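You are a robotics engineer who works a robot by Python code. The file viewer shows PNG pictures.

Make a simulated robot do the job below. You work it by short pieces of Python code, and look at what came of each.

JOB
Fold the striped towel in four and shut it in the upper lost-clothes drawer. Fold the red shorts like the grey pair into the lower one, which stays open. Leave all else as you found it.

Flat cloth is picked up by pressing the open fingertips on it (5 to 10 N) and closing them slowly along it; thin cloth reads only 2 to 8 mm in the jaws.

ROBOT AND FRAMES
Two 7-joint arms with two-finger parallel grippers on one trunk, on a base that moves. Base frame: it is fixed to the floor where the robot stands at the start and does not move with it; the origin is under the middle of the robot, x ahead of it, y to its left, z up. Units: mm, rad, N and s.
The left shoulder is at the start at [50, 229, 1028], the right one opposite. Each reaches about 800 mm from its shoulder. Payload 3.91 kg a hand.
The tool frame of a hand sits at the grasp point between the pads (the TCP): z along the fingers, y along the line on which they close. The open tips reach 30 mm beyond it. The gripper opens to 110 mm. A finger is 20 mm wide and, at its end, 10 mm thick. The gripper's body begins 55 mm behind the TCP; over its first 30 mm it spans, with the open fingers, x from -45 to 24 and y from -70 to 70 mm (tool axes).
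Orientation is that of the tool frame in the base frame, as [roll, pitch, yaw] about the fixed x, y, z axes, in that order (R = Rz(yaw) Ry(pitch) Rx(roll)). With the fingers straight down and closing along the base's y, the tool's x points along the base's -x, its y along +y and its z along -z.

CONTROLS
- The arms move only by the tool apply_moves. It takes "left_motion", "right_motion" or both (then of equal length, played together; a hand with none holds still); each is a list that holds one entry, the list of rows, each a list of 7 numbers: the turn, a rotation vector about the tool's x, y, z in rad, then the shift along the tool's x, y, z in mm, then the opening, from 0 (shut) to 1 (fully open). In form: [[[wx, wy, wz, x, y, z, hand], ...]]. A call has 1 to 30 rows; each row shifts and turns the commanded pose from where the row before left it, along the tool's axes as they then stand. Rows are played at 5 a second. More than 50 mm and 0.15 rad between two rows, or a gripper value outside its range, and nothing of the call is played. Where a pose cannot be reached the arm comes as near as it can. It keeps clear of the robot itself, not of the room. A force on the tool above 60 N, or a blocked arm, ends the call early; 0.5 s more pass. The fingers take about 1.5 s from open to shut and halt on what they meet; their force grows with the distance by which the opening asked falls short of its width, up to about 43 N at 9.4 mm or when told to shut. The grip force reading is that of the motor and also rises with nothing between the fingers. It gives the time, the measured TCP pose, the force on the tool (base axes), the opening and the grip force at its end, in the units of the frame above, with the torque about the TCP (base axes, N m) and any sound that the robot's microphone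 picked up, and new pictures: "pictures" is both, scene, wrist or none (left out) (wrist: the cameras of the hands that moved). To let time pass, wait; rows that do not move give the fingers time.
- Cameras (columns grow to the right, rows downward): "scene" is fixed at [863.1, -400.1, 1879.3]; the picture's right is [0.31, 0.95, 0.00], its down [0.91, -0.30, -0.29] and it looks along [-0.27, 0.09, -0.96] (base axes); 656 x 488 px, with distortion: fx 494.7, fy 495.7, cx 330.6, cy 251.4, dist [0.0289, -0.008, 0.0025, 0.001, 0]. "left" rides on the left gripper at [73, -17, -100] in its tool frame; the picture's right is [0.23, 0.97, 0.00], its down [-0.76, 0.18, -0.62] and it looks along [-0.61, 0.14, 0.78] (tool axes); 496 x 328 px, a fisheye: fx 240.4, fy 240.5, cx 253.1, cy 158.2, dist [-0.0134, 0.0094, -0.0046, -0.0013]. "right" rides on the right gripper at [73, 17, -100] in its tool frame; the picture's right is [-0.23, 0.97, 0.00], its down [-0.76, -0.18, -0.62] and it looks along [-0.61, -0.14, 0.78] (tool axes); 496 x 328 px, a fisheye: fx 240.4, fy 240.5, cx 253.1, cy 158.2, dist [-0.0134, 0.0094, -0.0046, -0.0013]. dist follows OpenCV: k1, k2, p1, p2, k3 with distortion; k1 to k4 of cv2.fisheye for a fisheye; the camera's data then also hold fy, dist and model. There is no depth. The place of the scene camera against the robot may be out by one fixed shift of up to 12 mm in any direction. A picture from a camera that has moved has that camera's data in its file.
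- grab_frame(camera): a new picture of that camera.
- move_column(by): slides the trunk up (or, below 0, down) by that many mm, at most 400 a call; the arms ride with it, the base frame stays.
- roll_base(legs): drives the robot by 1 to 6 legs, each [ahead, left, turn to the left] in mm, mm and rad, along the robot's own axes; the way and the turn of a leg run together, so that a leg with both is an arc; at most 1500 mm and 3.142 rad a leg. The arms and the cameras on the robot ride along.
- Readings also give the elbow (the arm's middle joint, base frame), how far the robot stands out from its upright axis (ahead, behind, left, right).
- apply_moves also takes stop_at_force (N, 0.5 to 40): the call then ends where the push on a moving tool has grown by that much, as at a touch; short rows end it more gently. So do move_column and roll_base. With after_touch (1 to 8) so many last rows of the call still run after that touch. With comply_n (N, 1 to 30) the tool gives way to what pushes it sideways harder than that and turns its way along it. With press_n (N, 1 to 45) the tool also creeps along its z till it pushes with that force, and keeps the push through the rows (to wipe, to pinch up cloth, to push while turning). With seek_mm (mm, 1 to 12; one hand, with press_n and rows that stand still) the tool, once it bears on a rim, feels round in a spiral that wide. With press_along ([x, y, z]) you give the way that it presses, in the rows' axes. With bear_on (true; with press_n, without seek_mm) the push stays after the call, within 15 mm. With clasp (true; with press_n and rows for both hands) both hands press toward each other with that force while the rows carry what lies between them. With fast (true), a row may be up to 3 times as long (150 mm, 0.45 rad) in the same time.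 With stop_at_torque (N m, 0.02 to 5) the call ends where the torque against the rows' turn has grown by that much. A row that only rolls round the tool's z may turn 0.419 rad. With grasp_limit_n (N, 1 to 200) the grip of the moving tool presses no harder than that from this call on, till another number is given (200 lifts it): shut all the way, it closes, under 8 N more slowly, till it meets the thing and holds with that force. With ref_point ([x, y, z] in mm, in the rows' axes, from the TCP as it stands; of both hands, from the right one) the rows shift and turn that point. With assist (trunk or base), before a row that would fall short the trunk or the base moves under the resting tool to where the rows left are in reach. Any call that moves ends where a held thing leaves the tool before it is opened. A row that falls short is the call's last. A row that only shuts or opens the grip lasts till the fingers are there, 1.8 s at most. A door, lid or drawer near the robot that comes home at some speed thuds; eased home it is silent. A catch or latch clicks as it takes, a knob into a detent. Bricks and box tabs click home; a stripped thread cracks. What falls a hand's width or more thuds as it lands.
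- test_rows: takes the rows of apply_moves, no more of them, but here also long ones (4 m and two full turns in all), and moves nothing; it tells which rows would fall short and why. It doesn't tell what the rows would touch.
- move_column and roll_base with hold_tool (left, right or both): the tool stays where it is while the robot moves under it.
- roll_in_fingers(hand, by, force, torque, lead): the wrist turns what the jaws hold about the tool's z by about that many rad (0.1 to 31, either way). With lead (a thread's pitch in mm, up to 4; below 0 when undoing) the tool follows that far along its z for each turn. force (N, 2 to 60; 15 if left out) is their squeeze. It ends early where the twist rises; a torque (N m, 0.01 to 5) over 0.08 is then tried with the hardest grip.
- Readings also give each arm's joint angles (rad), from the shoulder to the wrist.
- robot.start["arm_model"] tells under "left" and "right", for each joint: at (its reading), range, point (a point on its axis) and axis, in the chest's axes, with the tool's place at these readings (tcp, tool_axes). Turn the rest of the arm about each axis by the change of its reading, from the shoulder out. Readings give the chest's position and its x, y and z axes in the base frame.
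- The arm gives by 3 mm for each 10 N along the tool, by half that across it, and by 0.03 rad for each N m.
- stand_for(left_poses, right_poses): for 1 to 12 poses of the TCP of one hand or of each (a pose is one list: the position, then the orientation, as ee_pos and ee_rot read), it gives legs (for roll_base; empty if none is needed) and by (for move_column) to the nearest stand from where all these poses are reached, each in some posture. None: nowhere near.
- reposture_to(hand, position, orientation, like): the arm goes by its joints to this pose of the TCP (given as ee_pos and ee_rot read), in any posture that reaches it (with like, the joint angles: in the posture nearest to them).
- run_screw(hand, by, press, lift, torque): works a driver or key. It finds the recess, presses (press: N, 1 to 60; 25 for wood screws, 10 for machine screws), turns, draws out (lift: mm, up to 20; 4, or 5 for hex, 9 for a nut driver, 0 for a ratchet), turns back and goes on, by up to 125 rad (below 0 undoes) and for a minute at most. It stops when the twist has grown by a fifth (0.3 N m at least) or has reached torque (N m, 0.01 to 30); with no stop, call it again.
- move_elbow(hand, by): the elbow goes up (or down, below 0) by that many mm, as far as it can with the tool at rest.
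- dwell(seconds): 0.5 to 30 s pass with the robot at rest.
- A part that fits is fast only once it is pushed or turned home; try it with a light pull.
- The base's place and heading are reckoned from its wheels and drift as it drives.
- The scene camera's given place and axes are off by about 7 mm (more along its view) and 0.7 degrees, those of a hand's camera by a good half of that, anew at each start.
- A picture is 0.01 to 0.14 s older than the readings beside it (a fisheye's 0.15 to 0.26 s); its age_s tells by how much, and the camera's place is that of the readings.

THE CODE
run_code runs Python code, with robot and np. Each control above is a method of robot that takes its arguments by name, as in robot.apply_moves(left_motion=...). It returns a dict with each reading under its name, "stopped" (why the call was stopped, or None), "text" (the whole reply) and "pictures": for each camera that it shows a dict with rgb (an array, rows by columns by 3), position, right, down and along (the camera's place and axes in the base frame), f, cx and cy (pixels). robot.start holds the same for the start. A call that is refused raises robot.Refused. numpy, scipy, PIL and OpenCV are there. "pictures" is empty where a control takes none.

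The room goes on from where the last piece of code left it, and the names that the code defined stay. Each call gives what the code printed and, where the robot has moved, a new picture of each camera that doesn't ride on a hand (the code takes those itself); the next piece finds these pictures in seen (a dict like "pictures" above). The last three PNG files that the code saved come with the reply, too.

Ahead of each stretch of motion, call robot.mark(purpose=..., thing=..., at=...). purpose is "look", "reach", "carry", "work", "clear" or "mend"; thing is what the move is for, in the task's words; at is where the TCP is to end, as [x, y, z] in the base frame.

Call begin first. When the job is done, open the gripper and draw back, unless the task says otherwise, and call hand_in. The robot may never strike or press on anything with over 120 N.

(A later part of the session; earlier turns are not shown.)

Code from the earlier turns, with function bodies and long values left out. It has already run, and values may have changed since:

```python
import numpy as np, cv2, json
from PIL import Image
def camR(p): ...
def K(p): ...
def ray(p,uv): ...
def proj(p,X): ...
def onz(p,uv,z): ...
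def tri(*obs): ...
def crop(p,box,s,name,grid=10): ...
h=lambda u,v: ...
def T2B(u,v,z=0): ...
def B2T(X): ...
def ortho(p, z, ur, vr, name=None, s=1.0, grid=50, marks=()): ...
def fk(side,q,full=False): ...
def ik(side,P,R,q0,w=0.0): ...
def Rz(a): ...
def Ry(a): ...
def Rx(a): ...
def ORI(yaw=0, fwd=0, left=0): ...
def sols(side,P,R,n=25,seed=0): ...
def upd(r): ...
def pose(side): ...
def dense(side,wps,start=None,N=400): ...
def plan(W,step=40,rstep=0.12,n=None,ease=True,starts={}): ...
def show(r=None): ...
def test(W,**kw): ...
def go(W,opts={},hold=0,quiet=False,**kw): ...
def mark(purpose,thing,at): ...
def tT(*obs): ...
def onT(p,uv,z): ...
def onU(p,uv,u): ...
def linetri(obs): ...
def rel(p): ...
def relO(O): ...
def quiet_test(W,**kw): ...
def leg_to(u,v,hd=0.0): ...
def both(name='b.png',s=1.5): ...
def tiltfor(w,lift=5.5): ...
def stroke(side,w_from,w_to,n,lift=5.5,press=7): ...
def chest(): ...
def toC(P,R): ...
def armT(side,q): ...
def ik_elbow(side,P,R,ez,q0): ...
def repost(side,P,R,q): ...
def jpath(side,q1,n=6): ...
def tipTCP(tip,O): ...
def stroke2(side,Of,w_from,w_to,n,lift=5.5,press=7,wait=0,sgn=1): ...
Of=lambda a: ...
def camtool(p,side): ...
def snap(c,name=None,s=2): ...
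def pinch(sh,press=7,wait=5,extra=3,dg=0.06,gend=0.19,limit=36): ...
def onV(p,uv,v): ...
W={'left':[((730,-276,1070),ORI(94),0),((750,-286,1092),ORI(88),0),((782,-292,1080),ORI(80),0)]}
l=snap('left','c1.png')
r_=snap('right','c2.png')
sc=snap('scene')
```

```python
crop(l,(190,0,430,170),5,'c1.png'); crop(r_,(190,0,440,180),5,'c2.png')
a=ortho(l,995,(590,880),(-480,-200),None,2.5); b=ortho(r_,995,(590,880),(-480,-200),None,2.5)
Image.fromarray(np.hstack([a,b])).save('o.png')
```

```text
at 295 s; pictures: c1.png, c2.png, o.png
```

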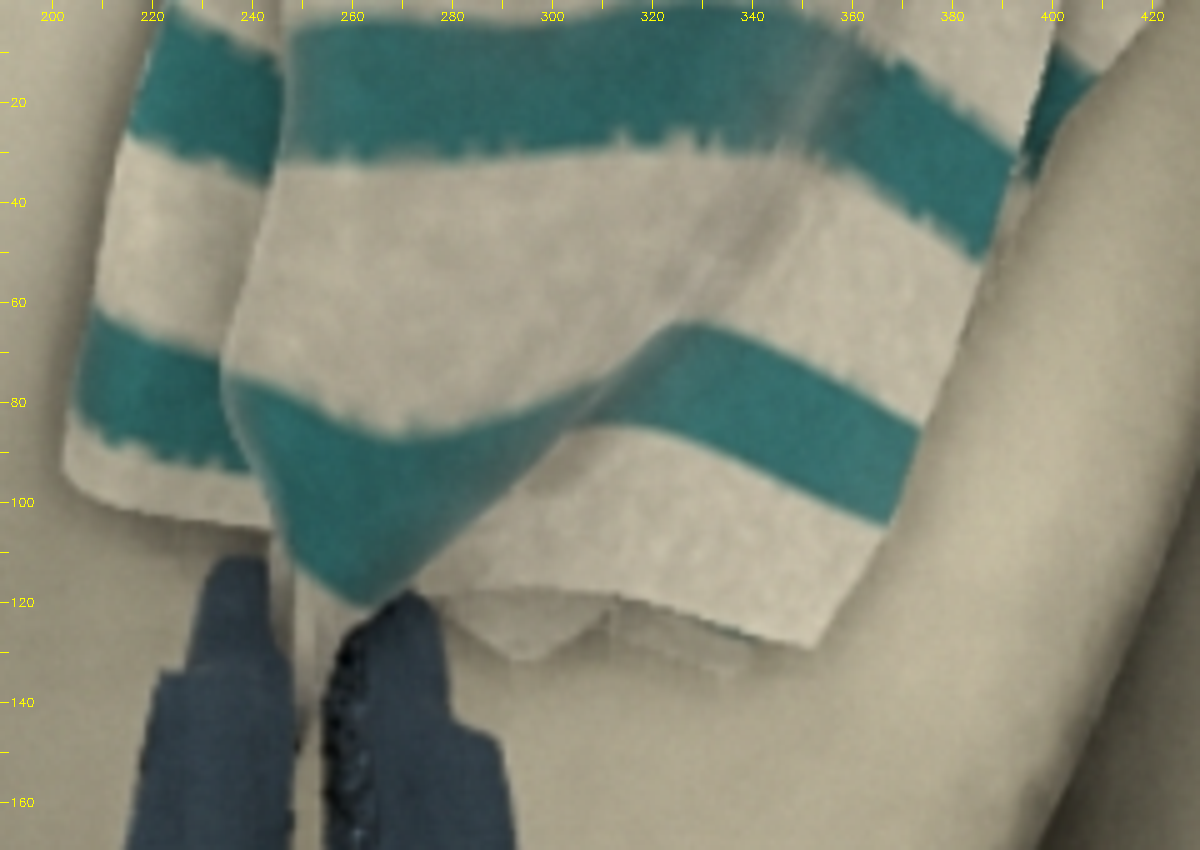

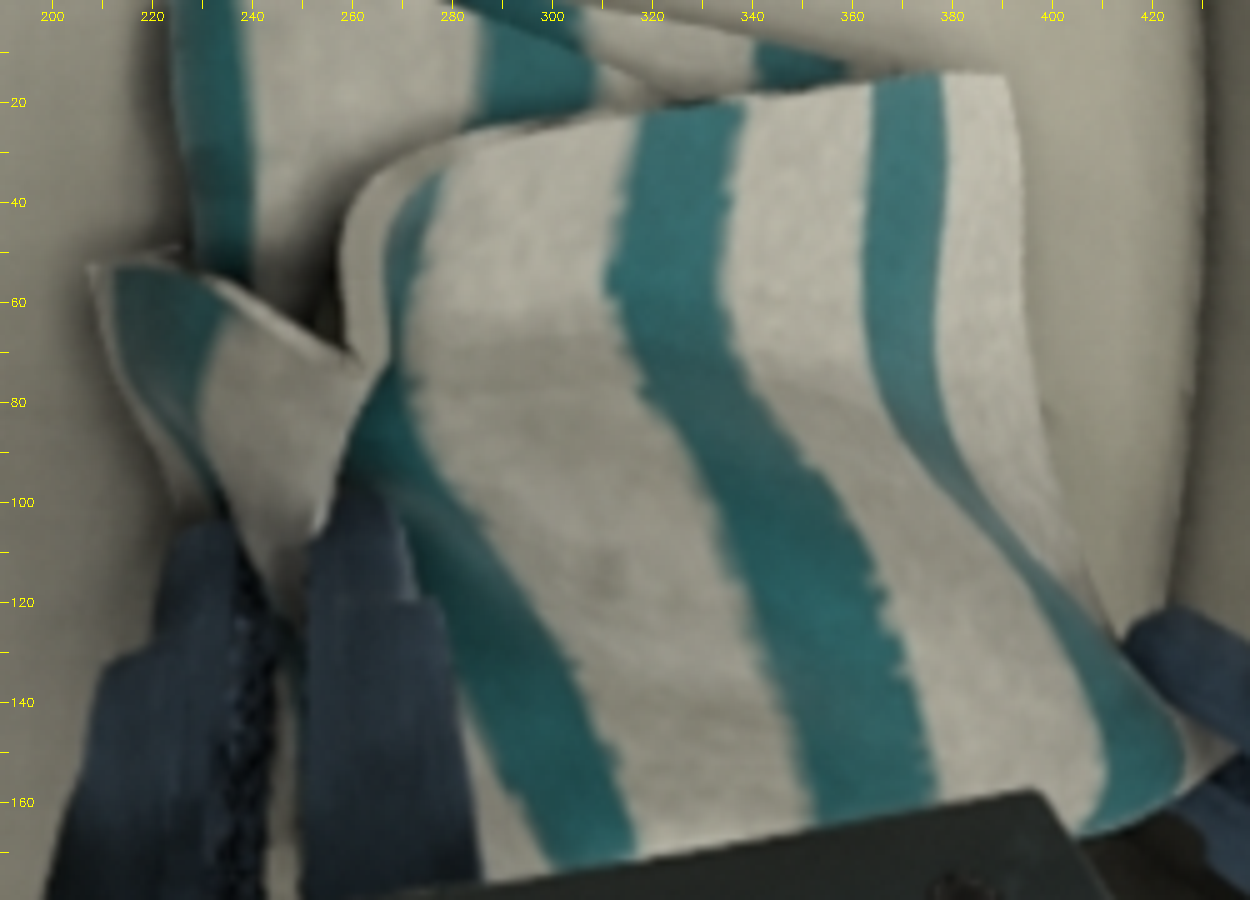

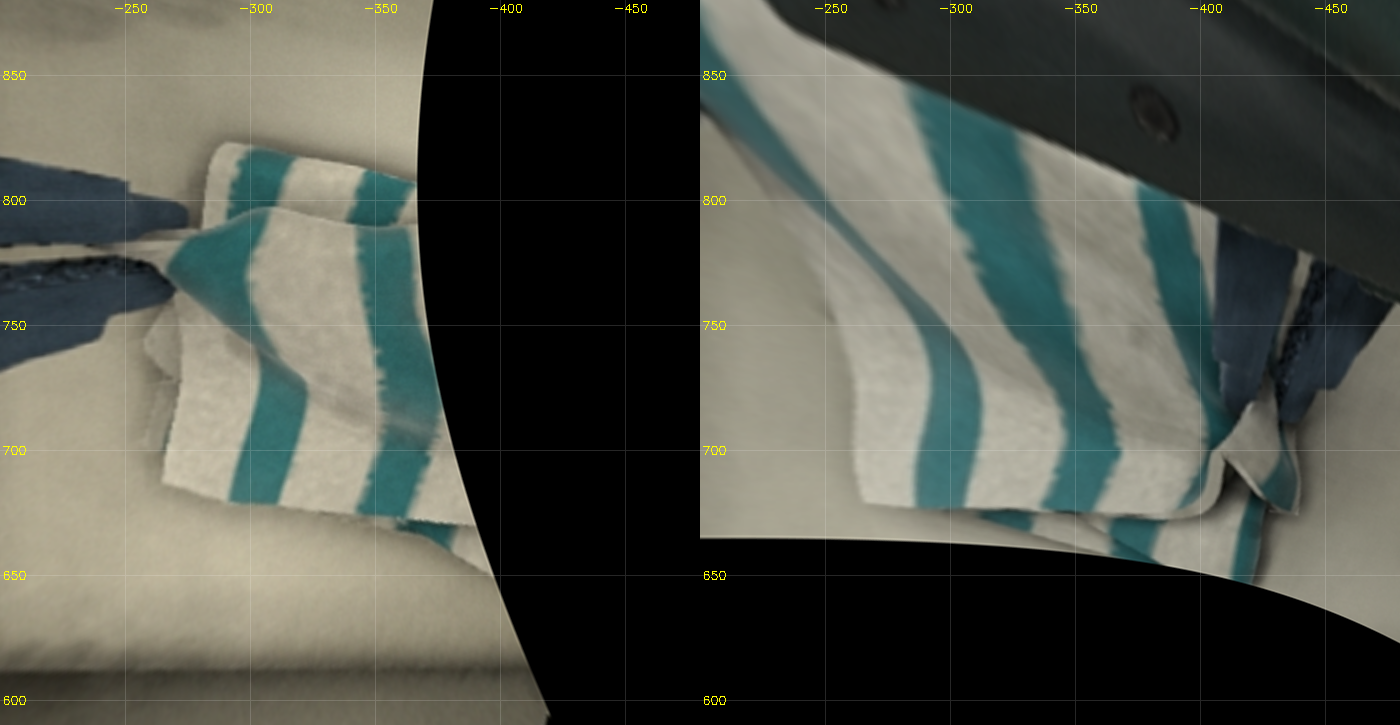

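```python
W={'left':[((786,-287,1058),ORI(79),0),((787,-283,1044),ORI(78),0)]}
print(quiet_test(W,step=15)); go(W,step=15,opts={'stop_at_force':5})
l=snap('left','c1.png'); r_=snap('right','c2.png')
```

```text
(4, 'every row is in reach')
left T [ 786.6 -283.2 1043.6] z [ 0. -0. -1.] y [-0.98  0.21 -0.  ] w 6.5 gf 34.0 F [-0.08 -0.85  0.  ] q [1.663, -0.154, -1.897, 1.035, -1.312, 1.33, -0.639] elb [ 648.  -25. 1300.]
right T [ 718.9 -439.5 1033. ] z [-0.    0.43 -0.9 ] y [0.   0.9  0.43] w 7.1 gf 38.7 F [ 0.9  -0.27  2.7 ] q [1.595, 1.162, -1.841, 1.862, -1.251, 1.068, -2.576] elb [ 484. -694. 1277.]
base T [ 293.9 -189.5] -0.009 chest z 1278.5 clock 296.8 stopped None
  > left joints allow a turn about the tool's z of: [2.269, -3.84]
at 297 s; pictures: scene, c1.png, c2.png
```

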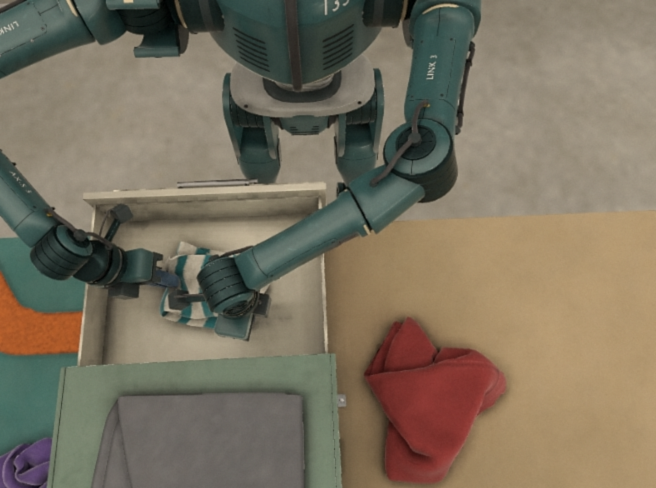

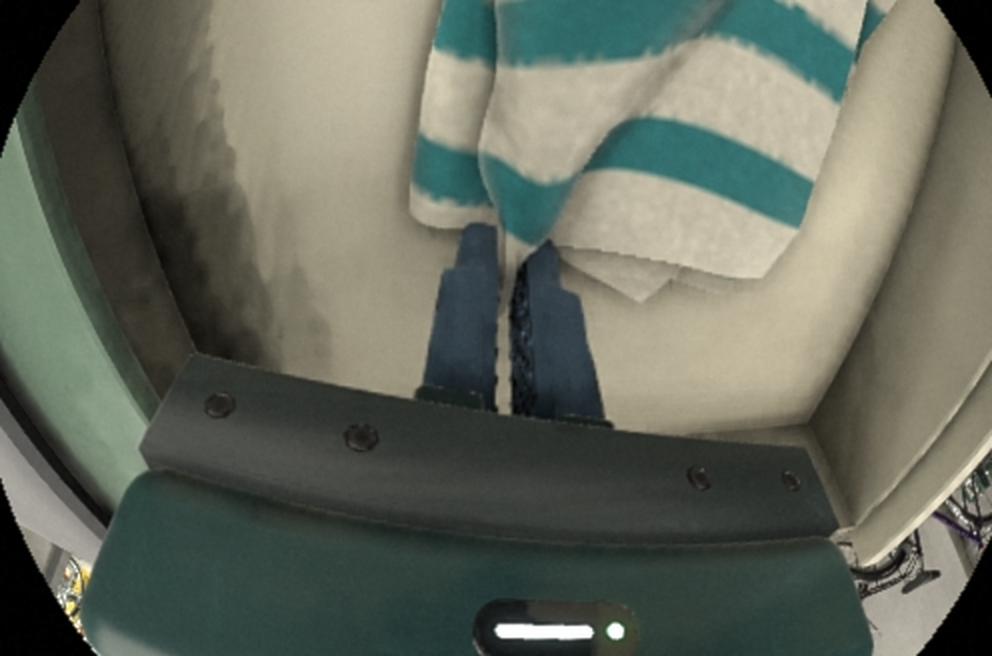

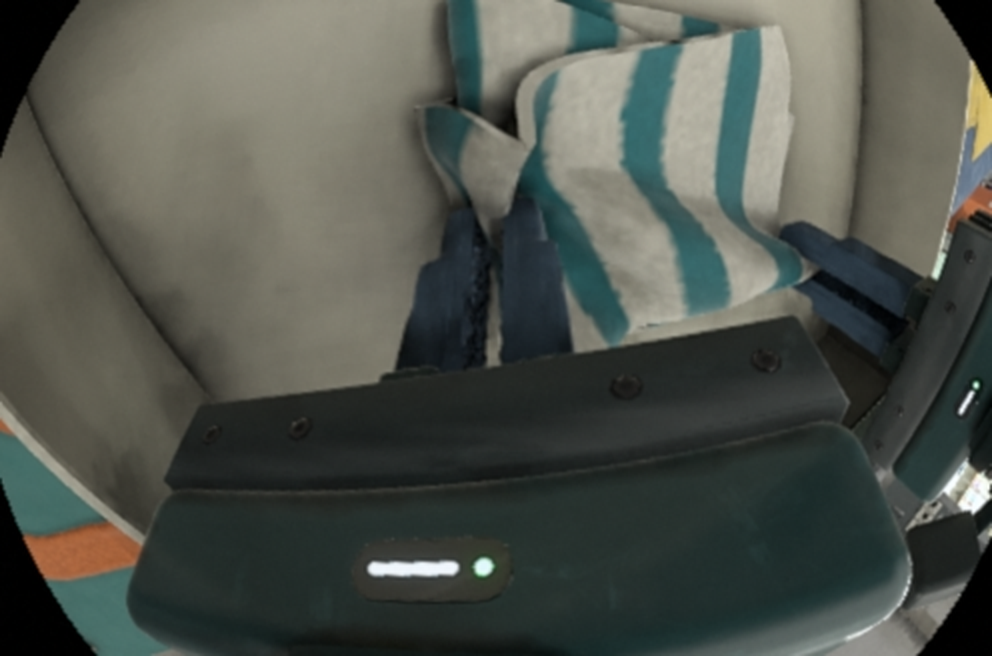

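```python
mark('clear','striped towel',(720,-470,1160))
OR=ORI(0,0,25)
W={'left':[((787,-283,1045),ORI(78),.2),((788,-283,1049),ORI(78),.42),((785,-280,1100),ORI(78),.45),((775,-265,1200),ORI(50,8),.5),((790,-250,1340),ORI(5,25,-10),.6)],
   'right':[((719,-440,1033),OR,.17),((719,-442,1036),OR,.3),((719,-462,1082),OR,.3),((700,-465,1150),ORI(0,0,15),.3),((660,-450,1190),ORI(0,0,10),.2)]}
n,t=quiet_test(W); print(n,t)
if 'every row' in t:
    go(W)
    l=snap('left','c1.png',3); r_=snap('right','c2.png',3); sc=snap('scene')
```

```text
18 every row is in reach
left T [ 791.6 -251.1 1340.4] z [ 0.42 -0.15 -0.89] y [-0.09  0.97 -0.21] w 66.0 gf 0.0 F [-0.16 -0.56 -0.5 ] q [2.129, 0.101, -1.567, 1.316, -1.405, 1.471, -1.756] elb [ 608.   53. 1444.]
right T [ 660.5 -450.6 1188.8] z [ 0.    0.17 -0.99] y [0.   0.99 0.17] w 20.9 gf 0.0 F [ 0.39 -0.31  0.6 ] q [1.957, 1.223, -1.672, 2.105, -1.218, 1.592, -2.238] elb [ 460. -701. 1324.]
base T [ 293.9 -189.5] -0.009 chest z 1279.4 clock 301.1 stopped None
  > left joints allow a turn about the tool's z of: [1.222, -4.887]
  > right joints allow a turn about the tool's z of: [5.236, -0.698]
at 301 s; pictures: scene, c1.png, c2.png
```

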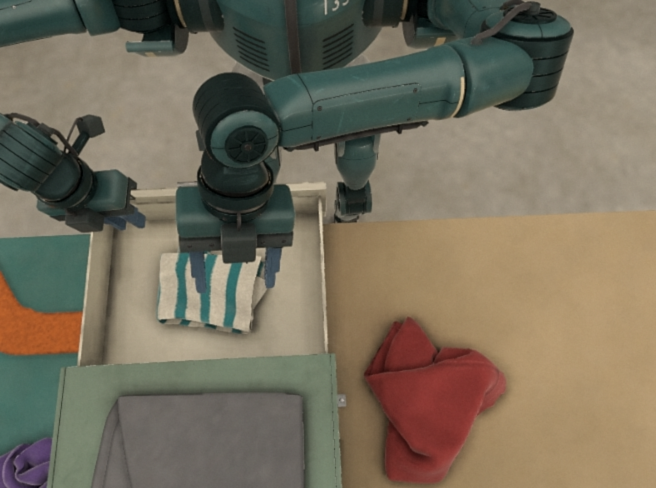

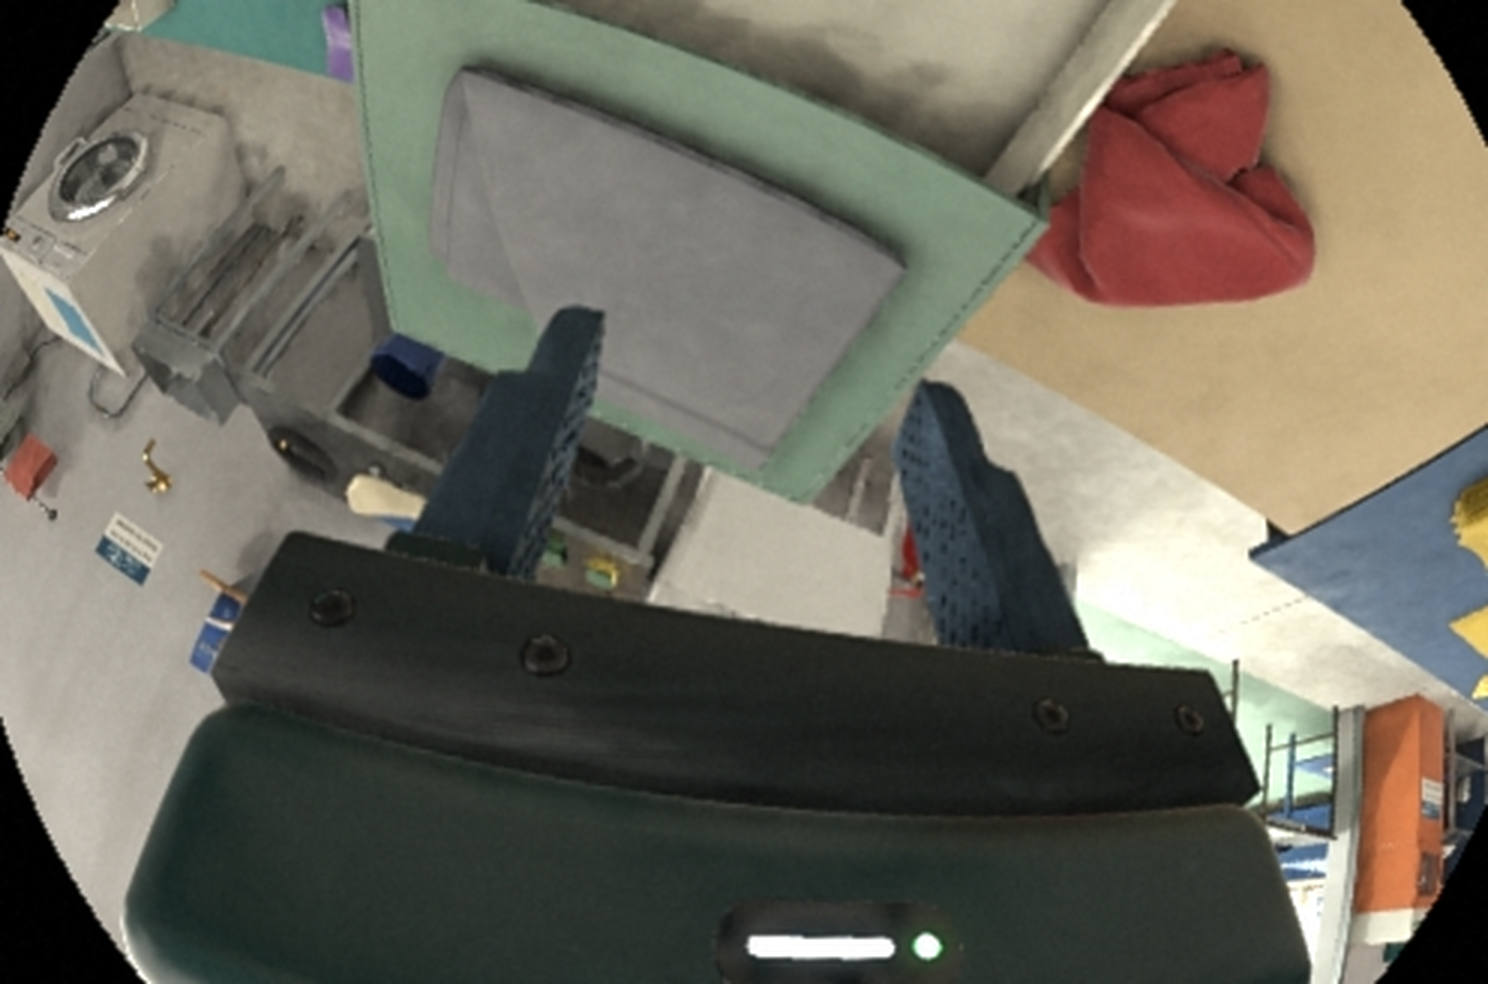

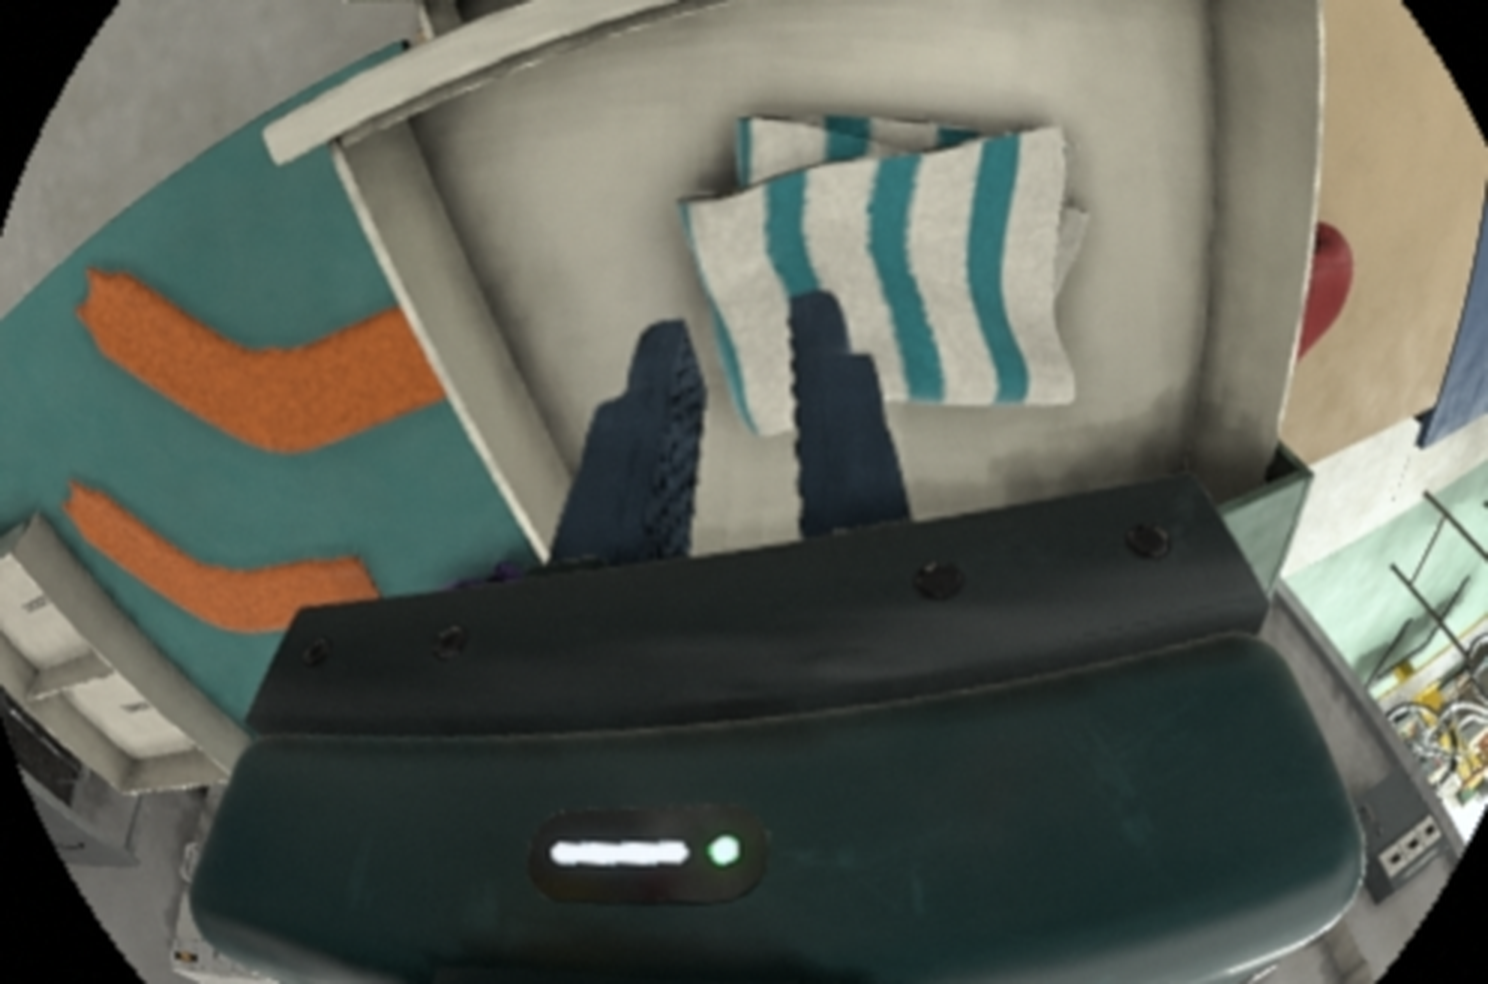

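```python
GL=l
ls=[snap('left') for _ in range(4)]; lm=dict(l); lm['rgb']=np.mean([p['rgb'] for p in ls],0).astype(np.uint8)
def enh(a,lo=90,hi=170): return np.clip((a.astype(float)-lo)*255/(hi-lo),0,255).astype(np.uint8)
a=ortho(lm,1110,(850,1300),(-600,-130),None,2,grid=50); b=ortho(sc,1110,(850,1300),(-600,-130),None,2)
Image.fromarray(np.hstack([enh(a,70,190),enh(b,60,160)])).save('o.png')
a=ortho(r_,995,(590,880),(-520,-200),None,2.5); b=ortho(sc,995,(590,880),(-520,-200),None,2.5)
Image.fromarray(np.hstack([a,b])).save('o2.png')
q=dict(lm); q['rgb']=enh(lm['rgb'],70,190); crop(q,(130,10,320,170),7,'c1.png')
```

```text
at 301 s; pictures: o.png, o2.png, c1.png
```

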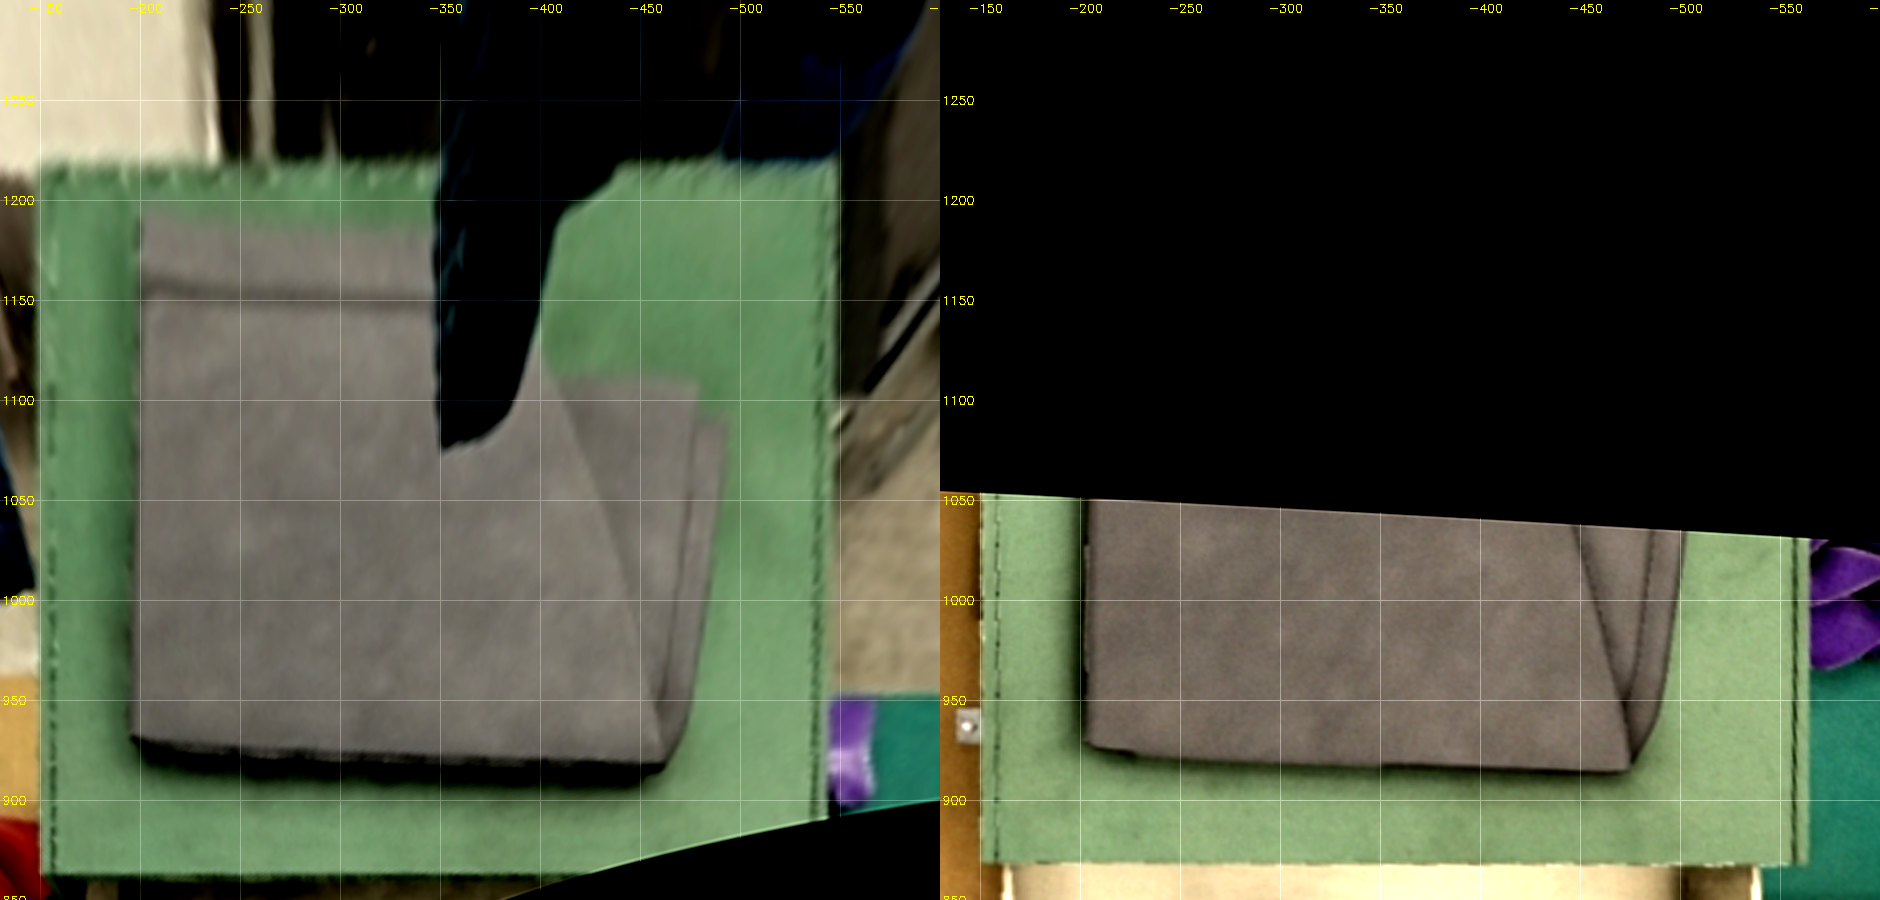

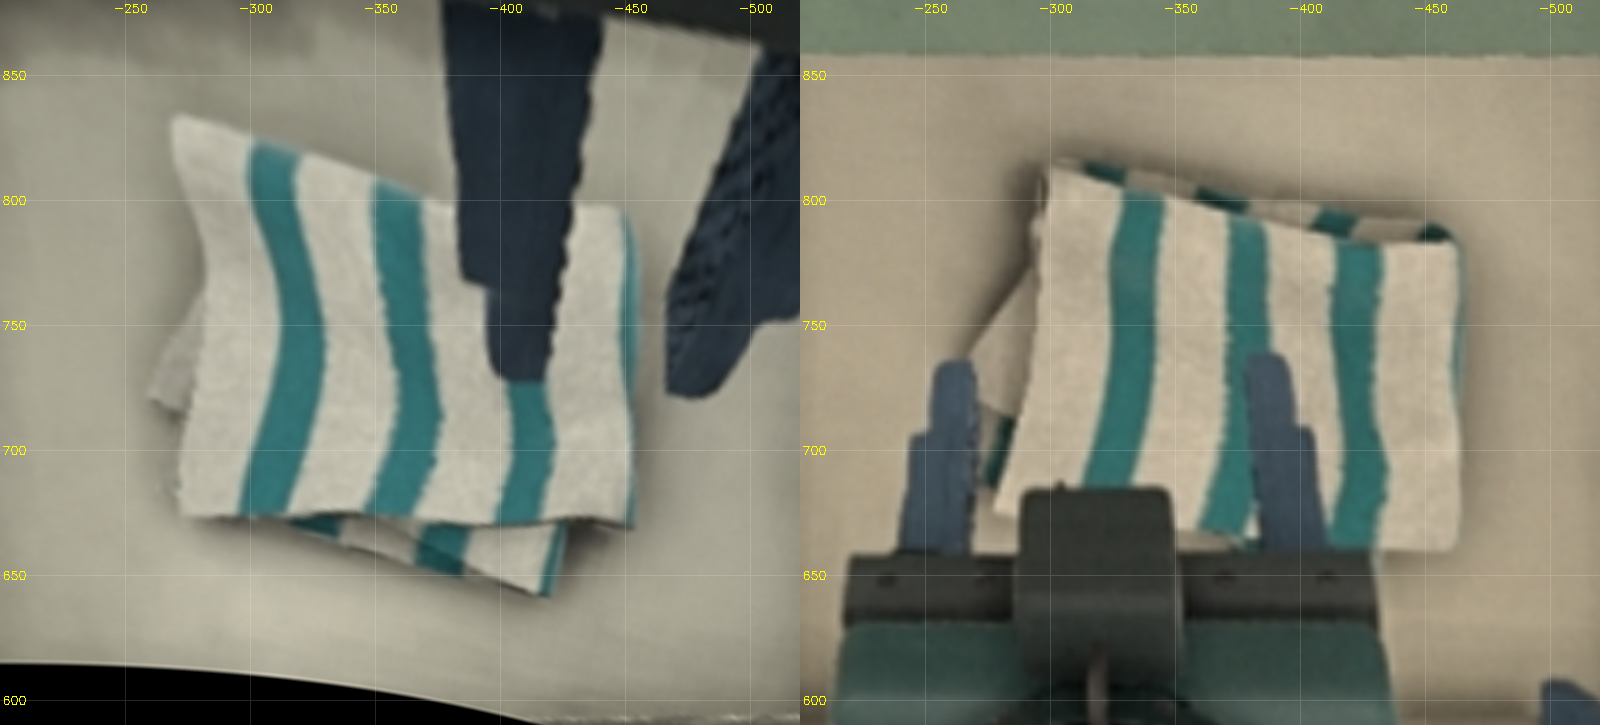

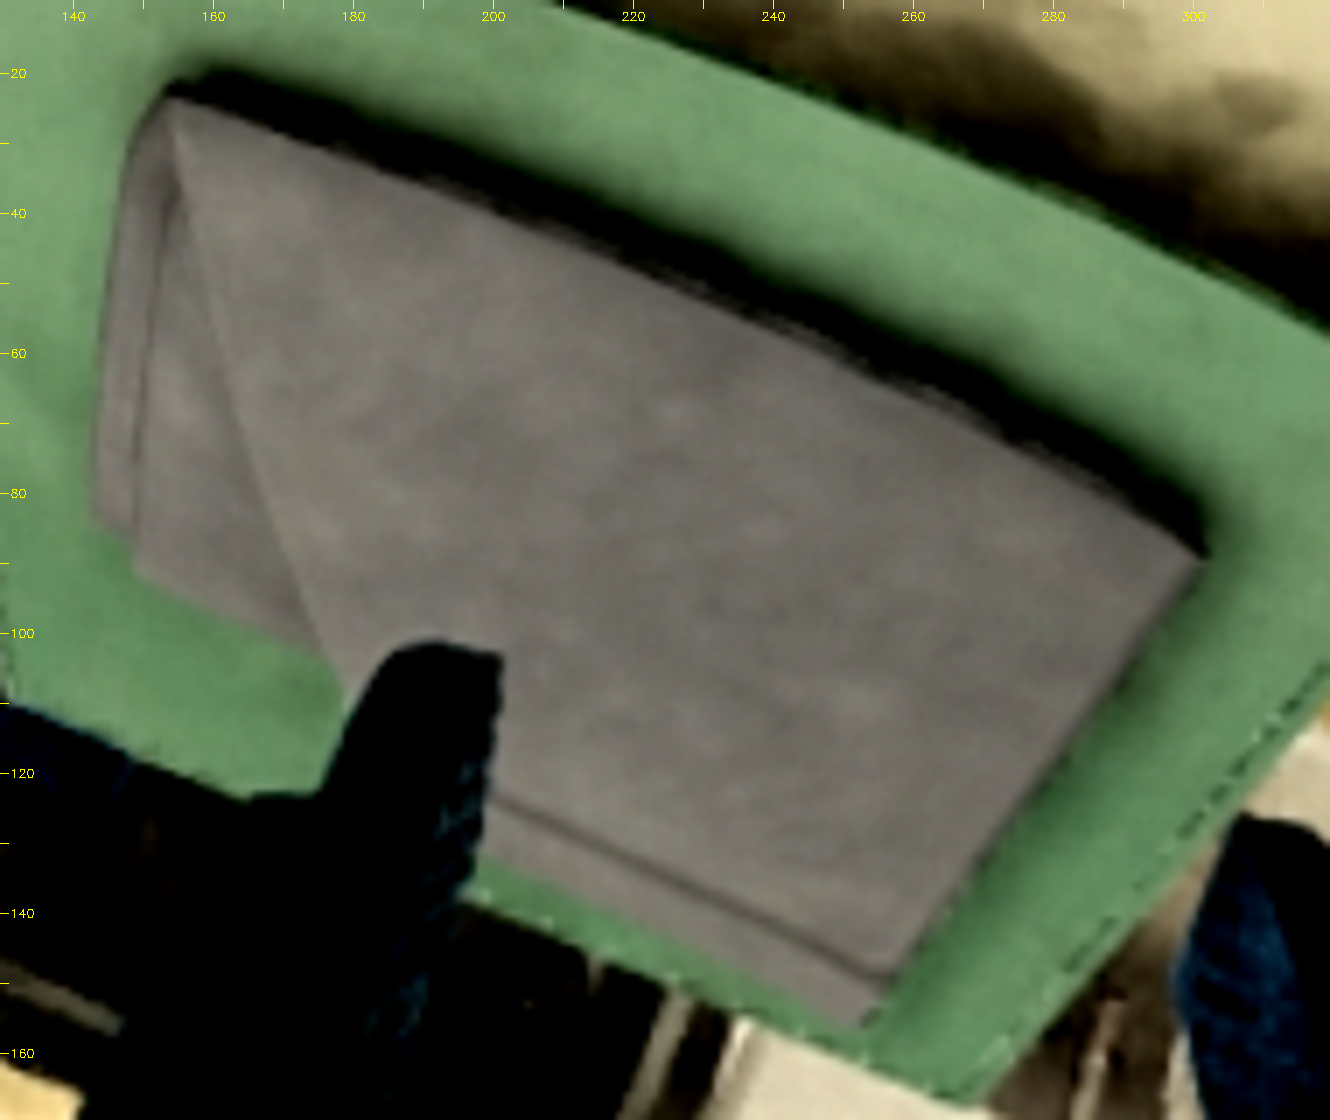

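```python
OP=ORI(0,15)
W={'left':[((760,-130,1300),ORI(0,15,-5),.55),((745,-10,1230),ORI(0,8),.5),((740,40,1190),ORI(0,8),.5)],
   'right':[((570,-430,1180),ORI(0,8,5),0),((538,-410,1140),OP,0),((536,-400,1088),OP,0)]}
n,t=quiet_test(W); print(n,t)
print(quiet_test({'right':W['right']+[((835,-400,1088),OP,0)]}))
if 'every row' in t:
    mark('reach','upper lost-clothes drawer',(536,-400,1088))
    go(W)
    l=snap('left','c1.png',3); r_=snap('right','c2.png',2); sc=snap('scene'); crop(sc,(60,150,340,380),4,'c.png')
```

```text
11 right hand would fall short: row 5, 6, 7, 8, 9, 10, 11 (row 5: joint 4 at its end (1 is at the shoulder); short by 12.0 mm and 0.035 rad; the last pose is in reach with the trunk moved by -200.0 mm; with assist the robot looks for a place from which the rows are in reach)
(18, 'right hand would fall short: row 4, 5, 6, 7 (row 4: joint 4 at its end (1 is at the shoulder); short by 10.0 mm and 0.017 rad; another posture of the arm reaches the last pose; with assist the robot looks for a place from which the rows are in reach)')
at 301 s; pictures: scene
```

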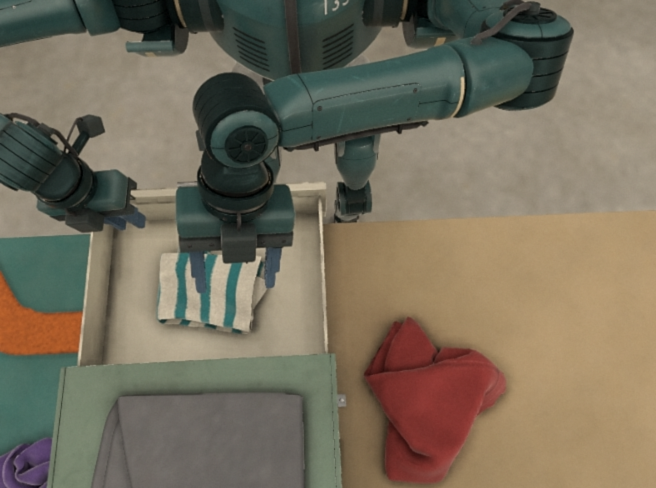

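```python
def avg(c,n=5):
    ps=[snap(c) for _ in range(n)]; p=dict(ps[0]); p['rgb']=np.mean([q['rgb'] for q in ps],0).round().astype(np.uint8); return p
def redenh(a):
    a=a.astype(float); g=a[...,0]*.8+a[...,1]*.6; m=(a[...,0]>1.5*a[...,1])
    lo,hi=np.percentile(g[m],[1,99.7]); o=np.clip((g-lo)/(hi-lo),0,1)**1.0*255
    out=np.where(m[...,None],np.stack([o,o*.85,o*.85],-1),a*.7); return out.astype(np.uint8)
sc=avg('scene'); 
a=ortho(sc,815,(730,1130),(-130,250),None,2.5,grid=0); a2=ortho(sc,815,(730,1130),(-130,250),None,2.5)
Image.fromarray(np.hstack([a2,redenh(a)])).save('o.png')
b=ortho(lm,815,(730,1130),(-130,250),None,2.5,grid=0)
Image.fromarray(np.hstack([b,redenh(b)])).save('o2.png')
```

```text
at 301 s; pictures: o.png, o2.png
```

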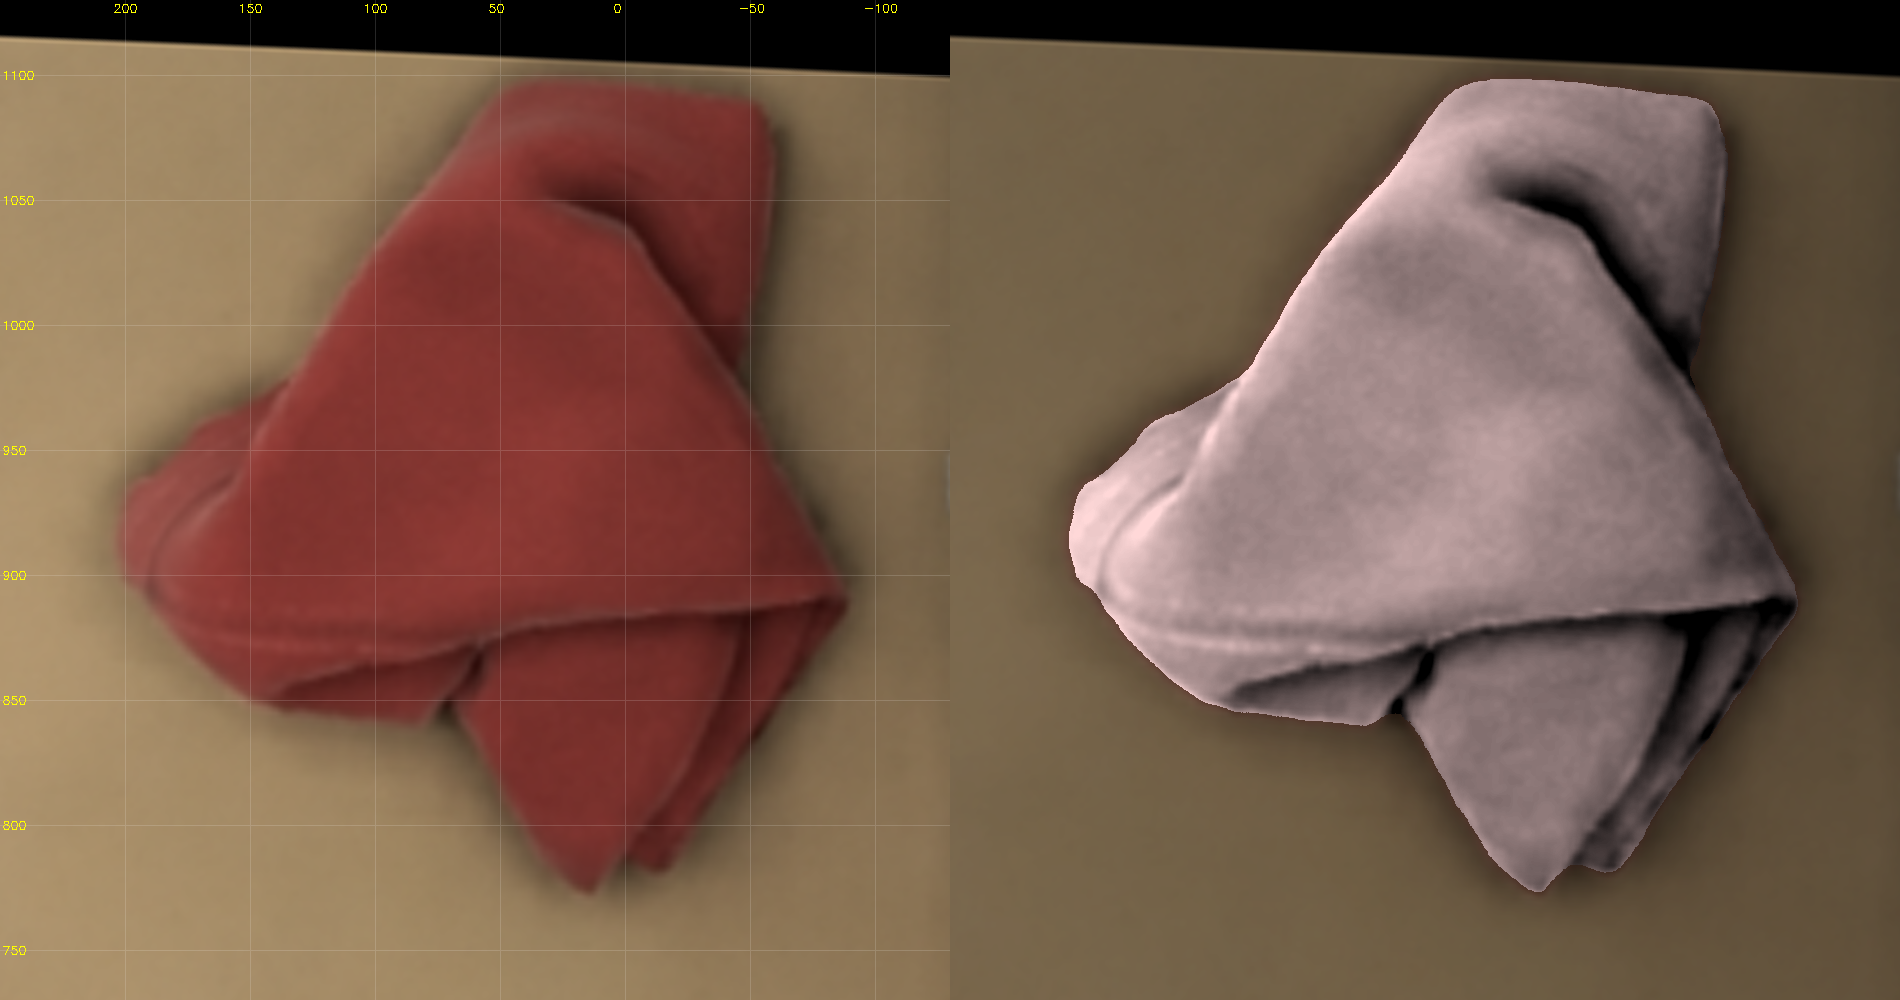

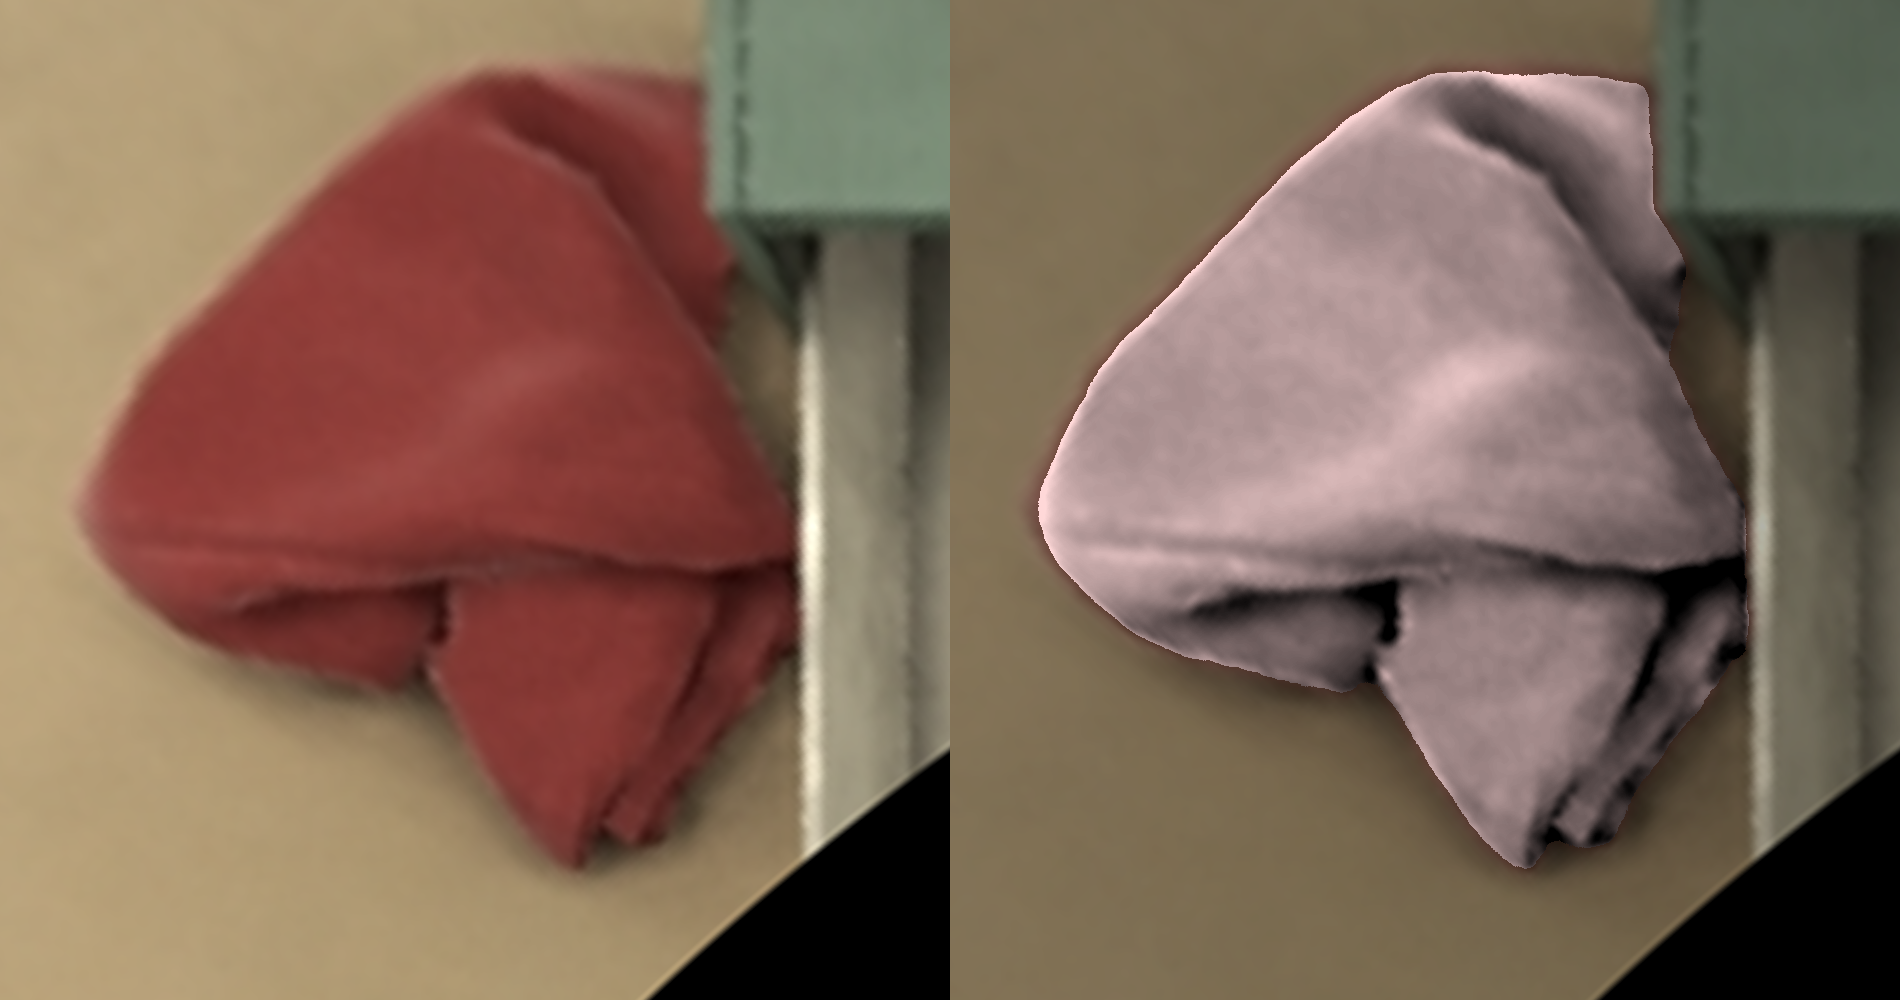

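```python
mark('reach','upper lost-clothes drawer',(536,-360,1088))
r=upd(robot.roll_base(legs=[leg_to(320,170)])); show(r)
OP=ORI(-20,15)
PL,RL=pose('left')
W={'left':[((800,130,1290),ORI(0,18,-5),.55),((790,140,1230),ORI(0,12),.5),((780,140,1170),ORI(0,10),.5)],
   'right':[((600,-230,1180),ORI(-10,8,5),0),((538,-345,1145),OP,0),((536,-360,1088),OP,0)]}
n,t=quiet_test(W); print(n,t)
print(quiet_test({'right':W['right']+[((835,-360,1088),OP,0)]}))
l=avg('left'); L1=l; crop(l,(100,0,400,240),4,'c1.png')
sc=snap('scene'); b=ortho(sc,995,(590,880),(-520,-200),'o2.png',2.5)
```

```text
left T [ 816.   116.8 1340.2] z [ 0.42 -0.15 -0.89] y [-0.1   0.97 -0.21] w 66.0 gf 0.0 F [ 0.04 -0.92 -0.4 ] q [2.129, 0.103, -1.567, 1.318, -1.405, 1.471, -1.761] elb [ 629.  417. 1444.]
right T [ 688.1  -84.4 1189.1] z [ 0.    0.17 -0.99] y [-0.01  0.99  0.17] w 20.9 gf 0.1 F [ 0.56 -0.16  0.6 ] q [1.957, 1.222, -1.672, 2.107, -1.218, 1.59, -2.238] elb [ 491. -338. 1324.]
base T [315.9 168.7] 0.016 chest z 1279.3 clock 305.1 stopped None
12 every row is in reach
(23, 'every row is in reach')
at 305 s; pictures: scene, c1.png, o2.png
```

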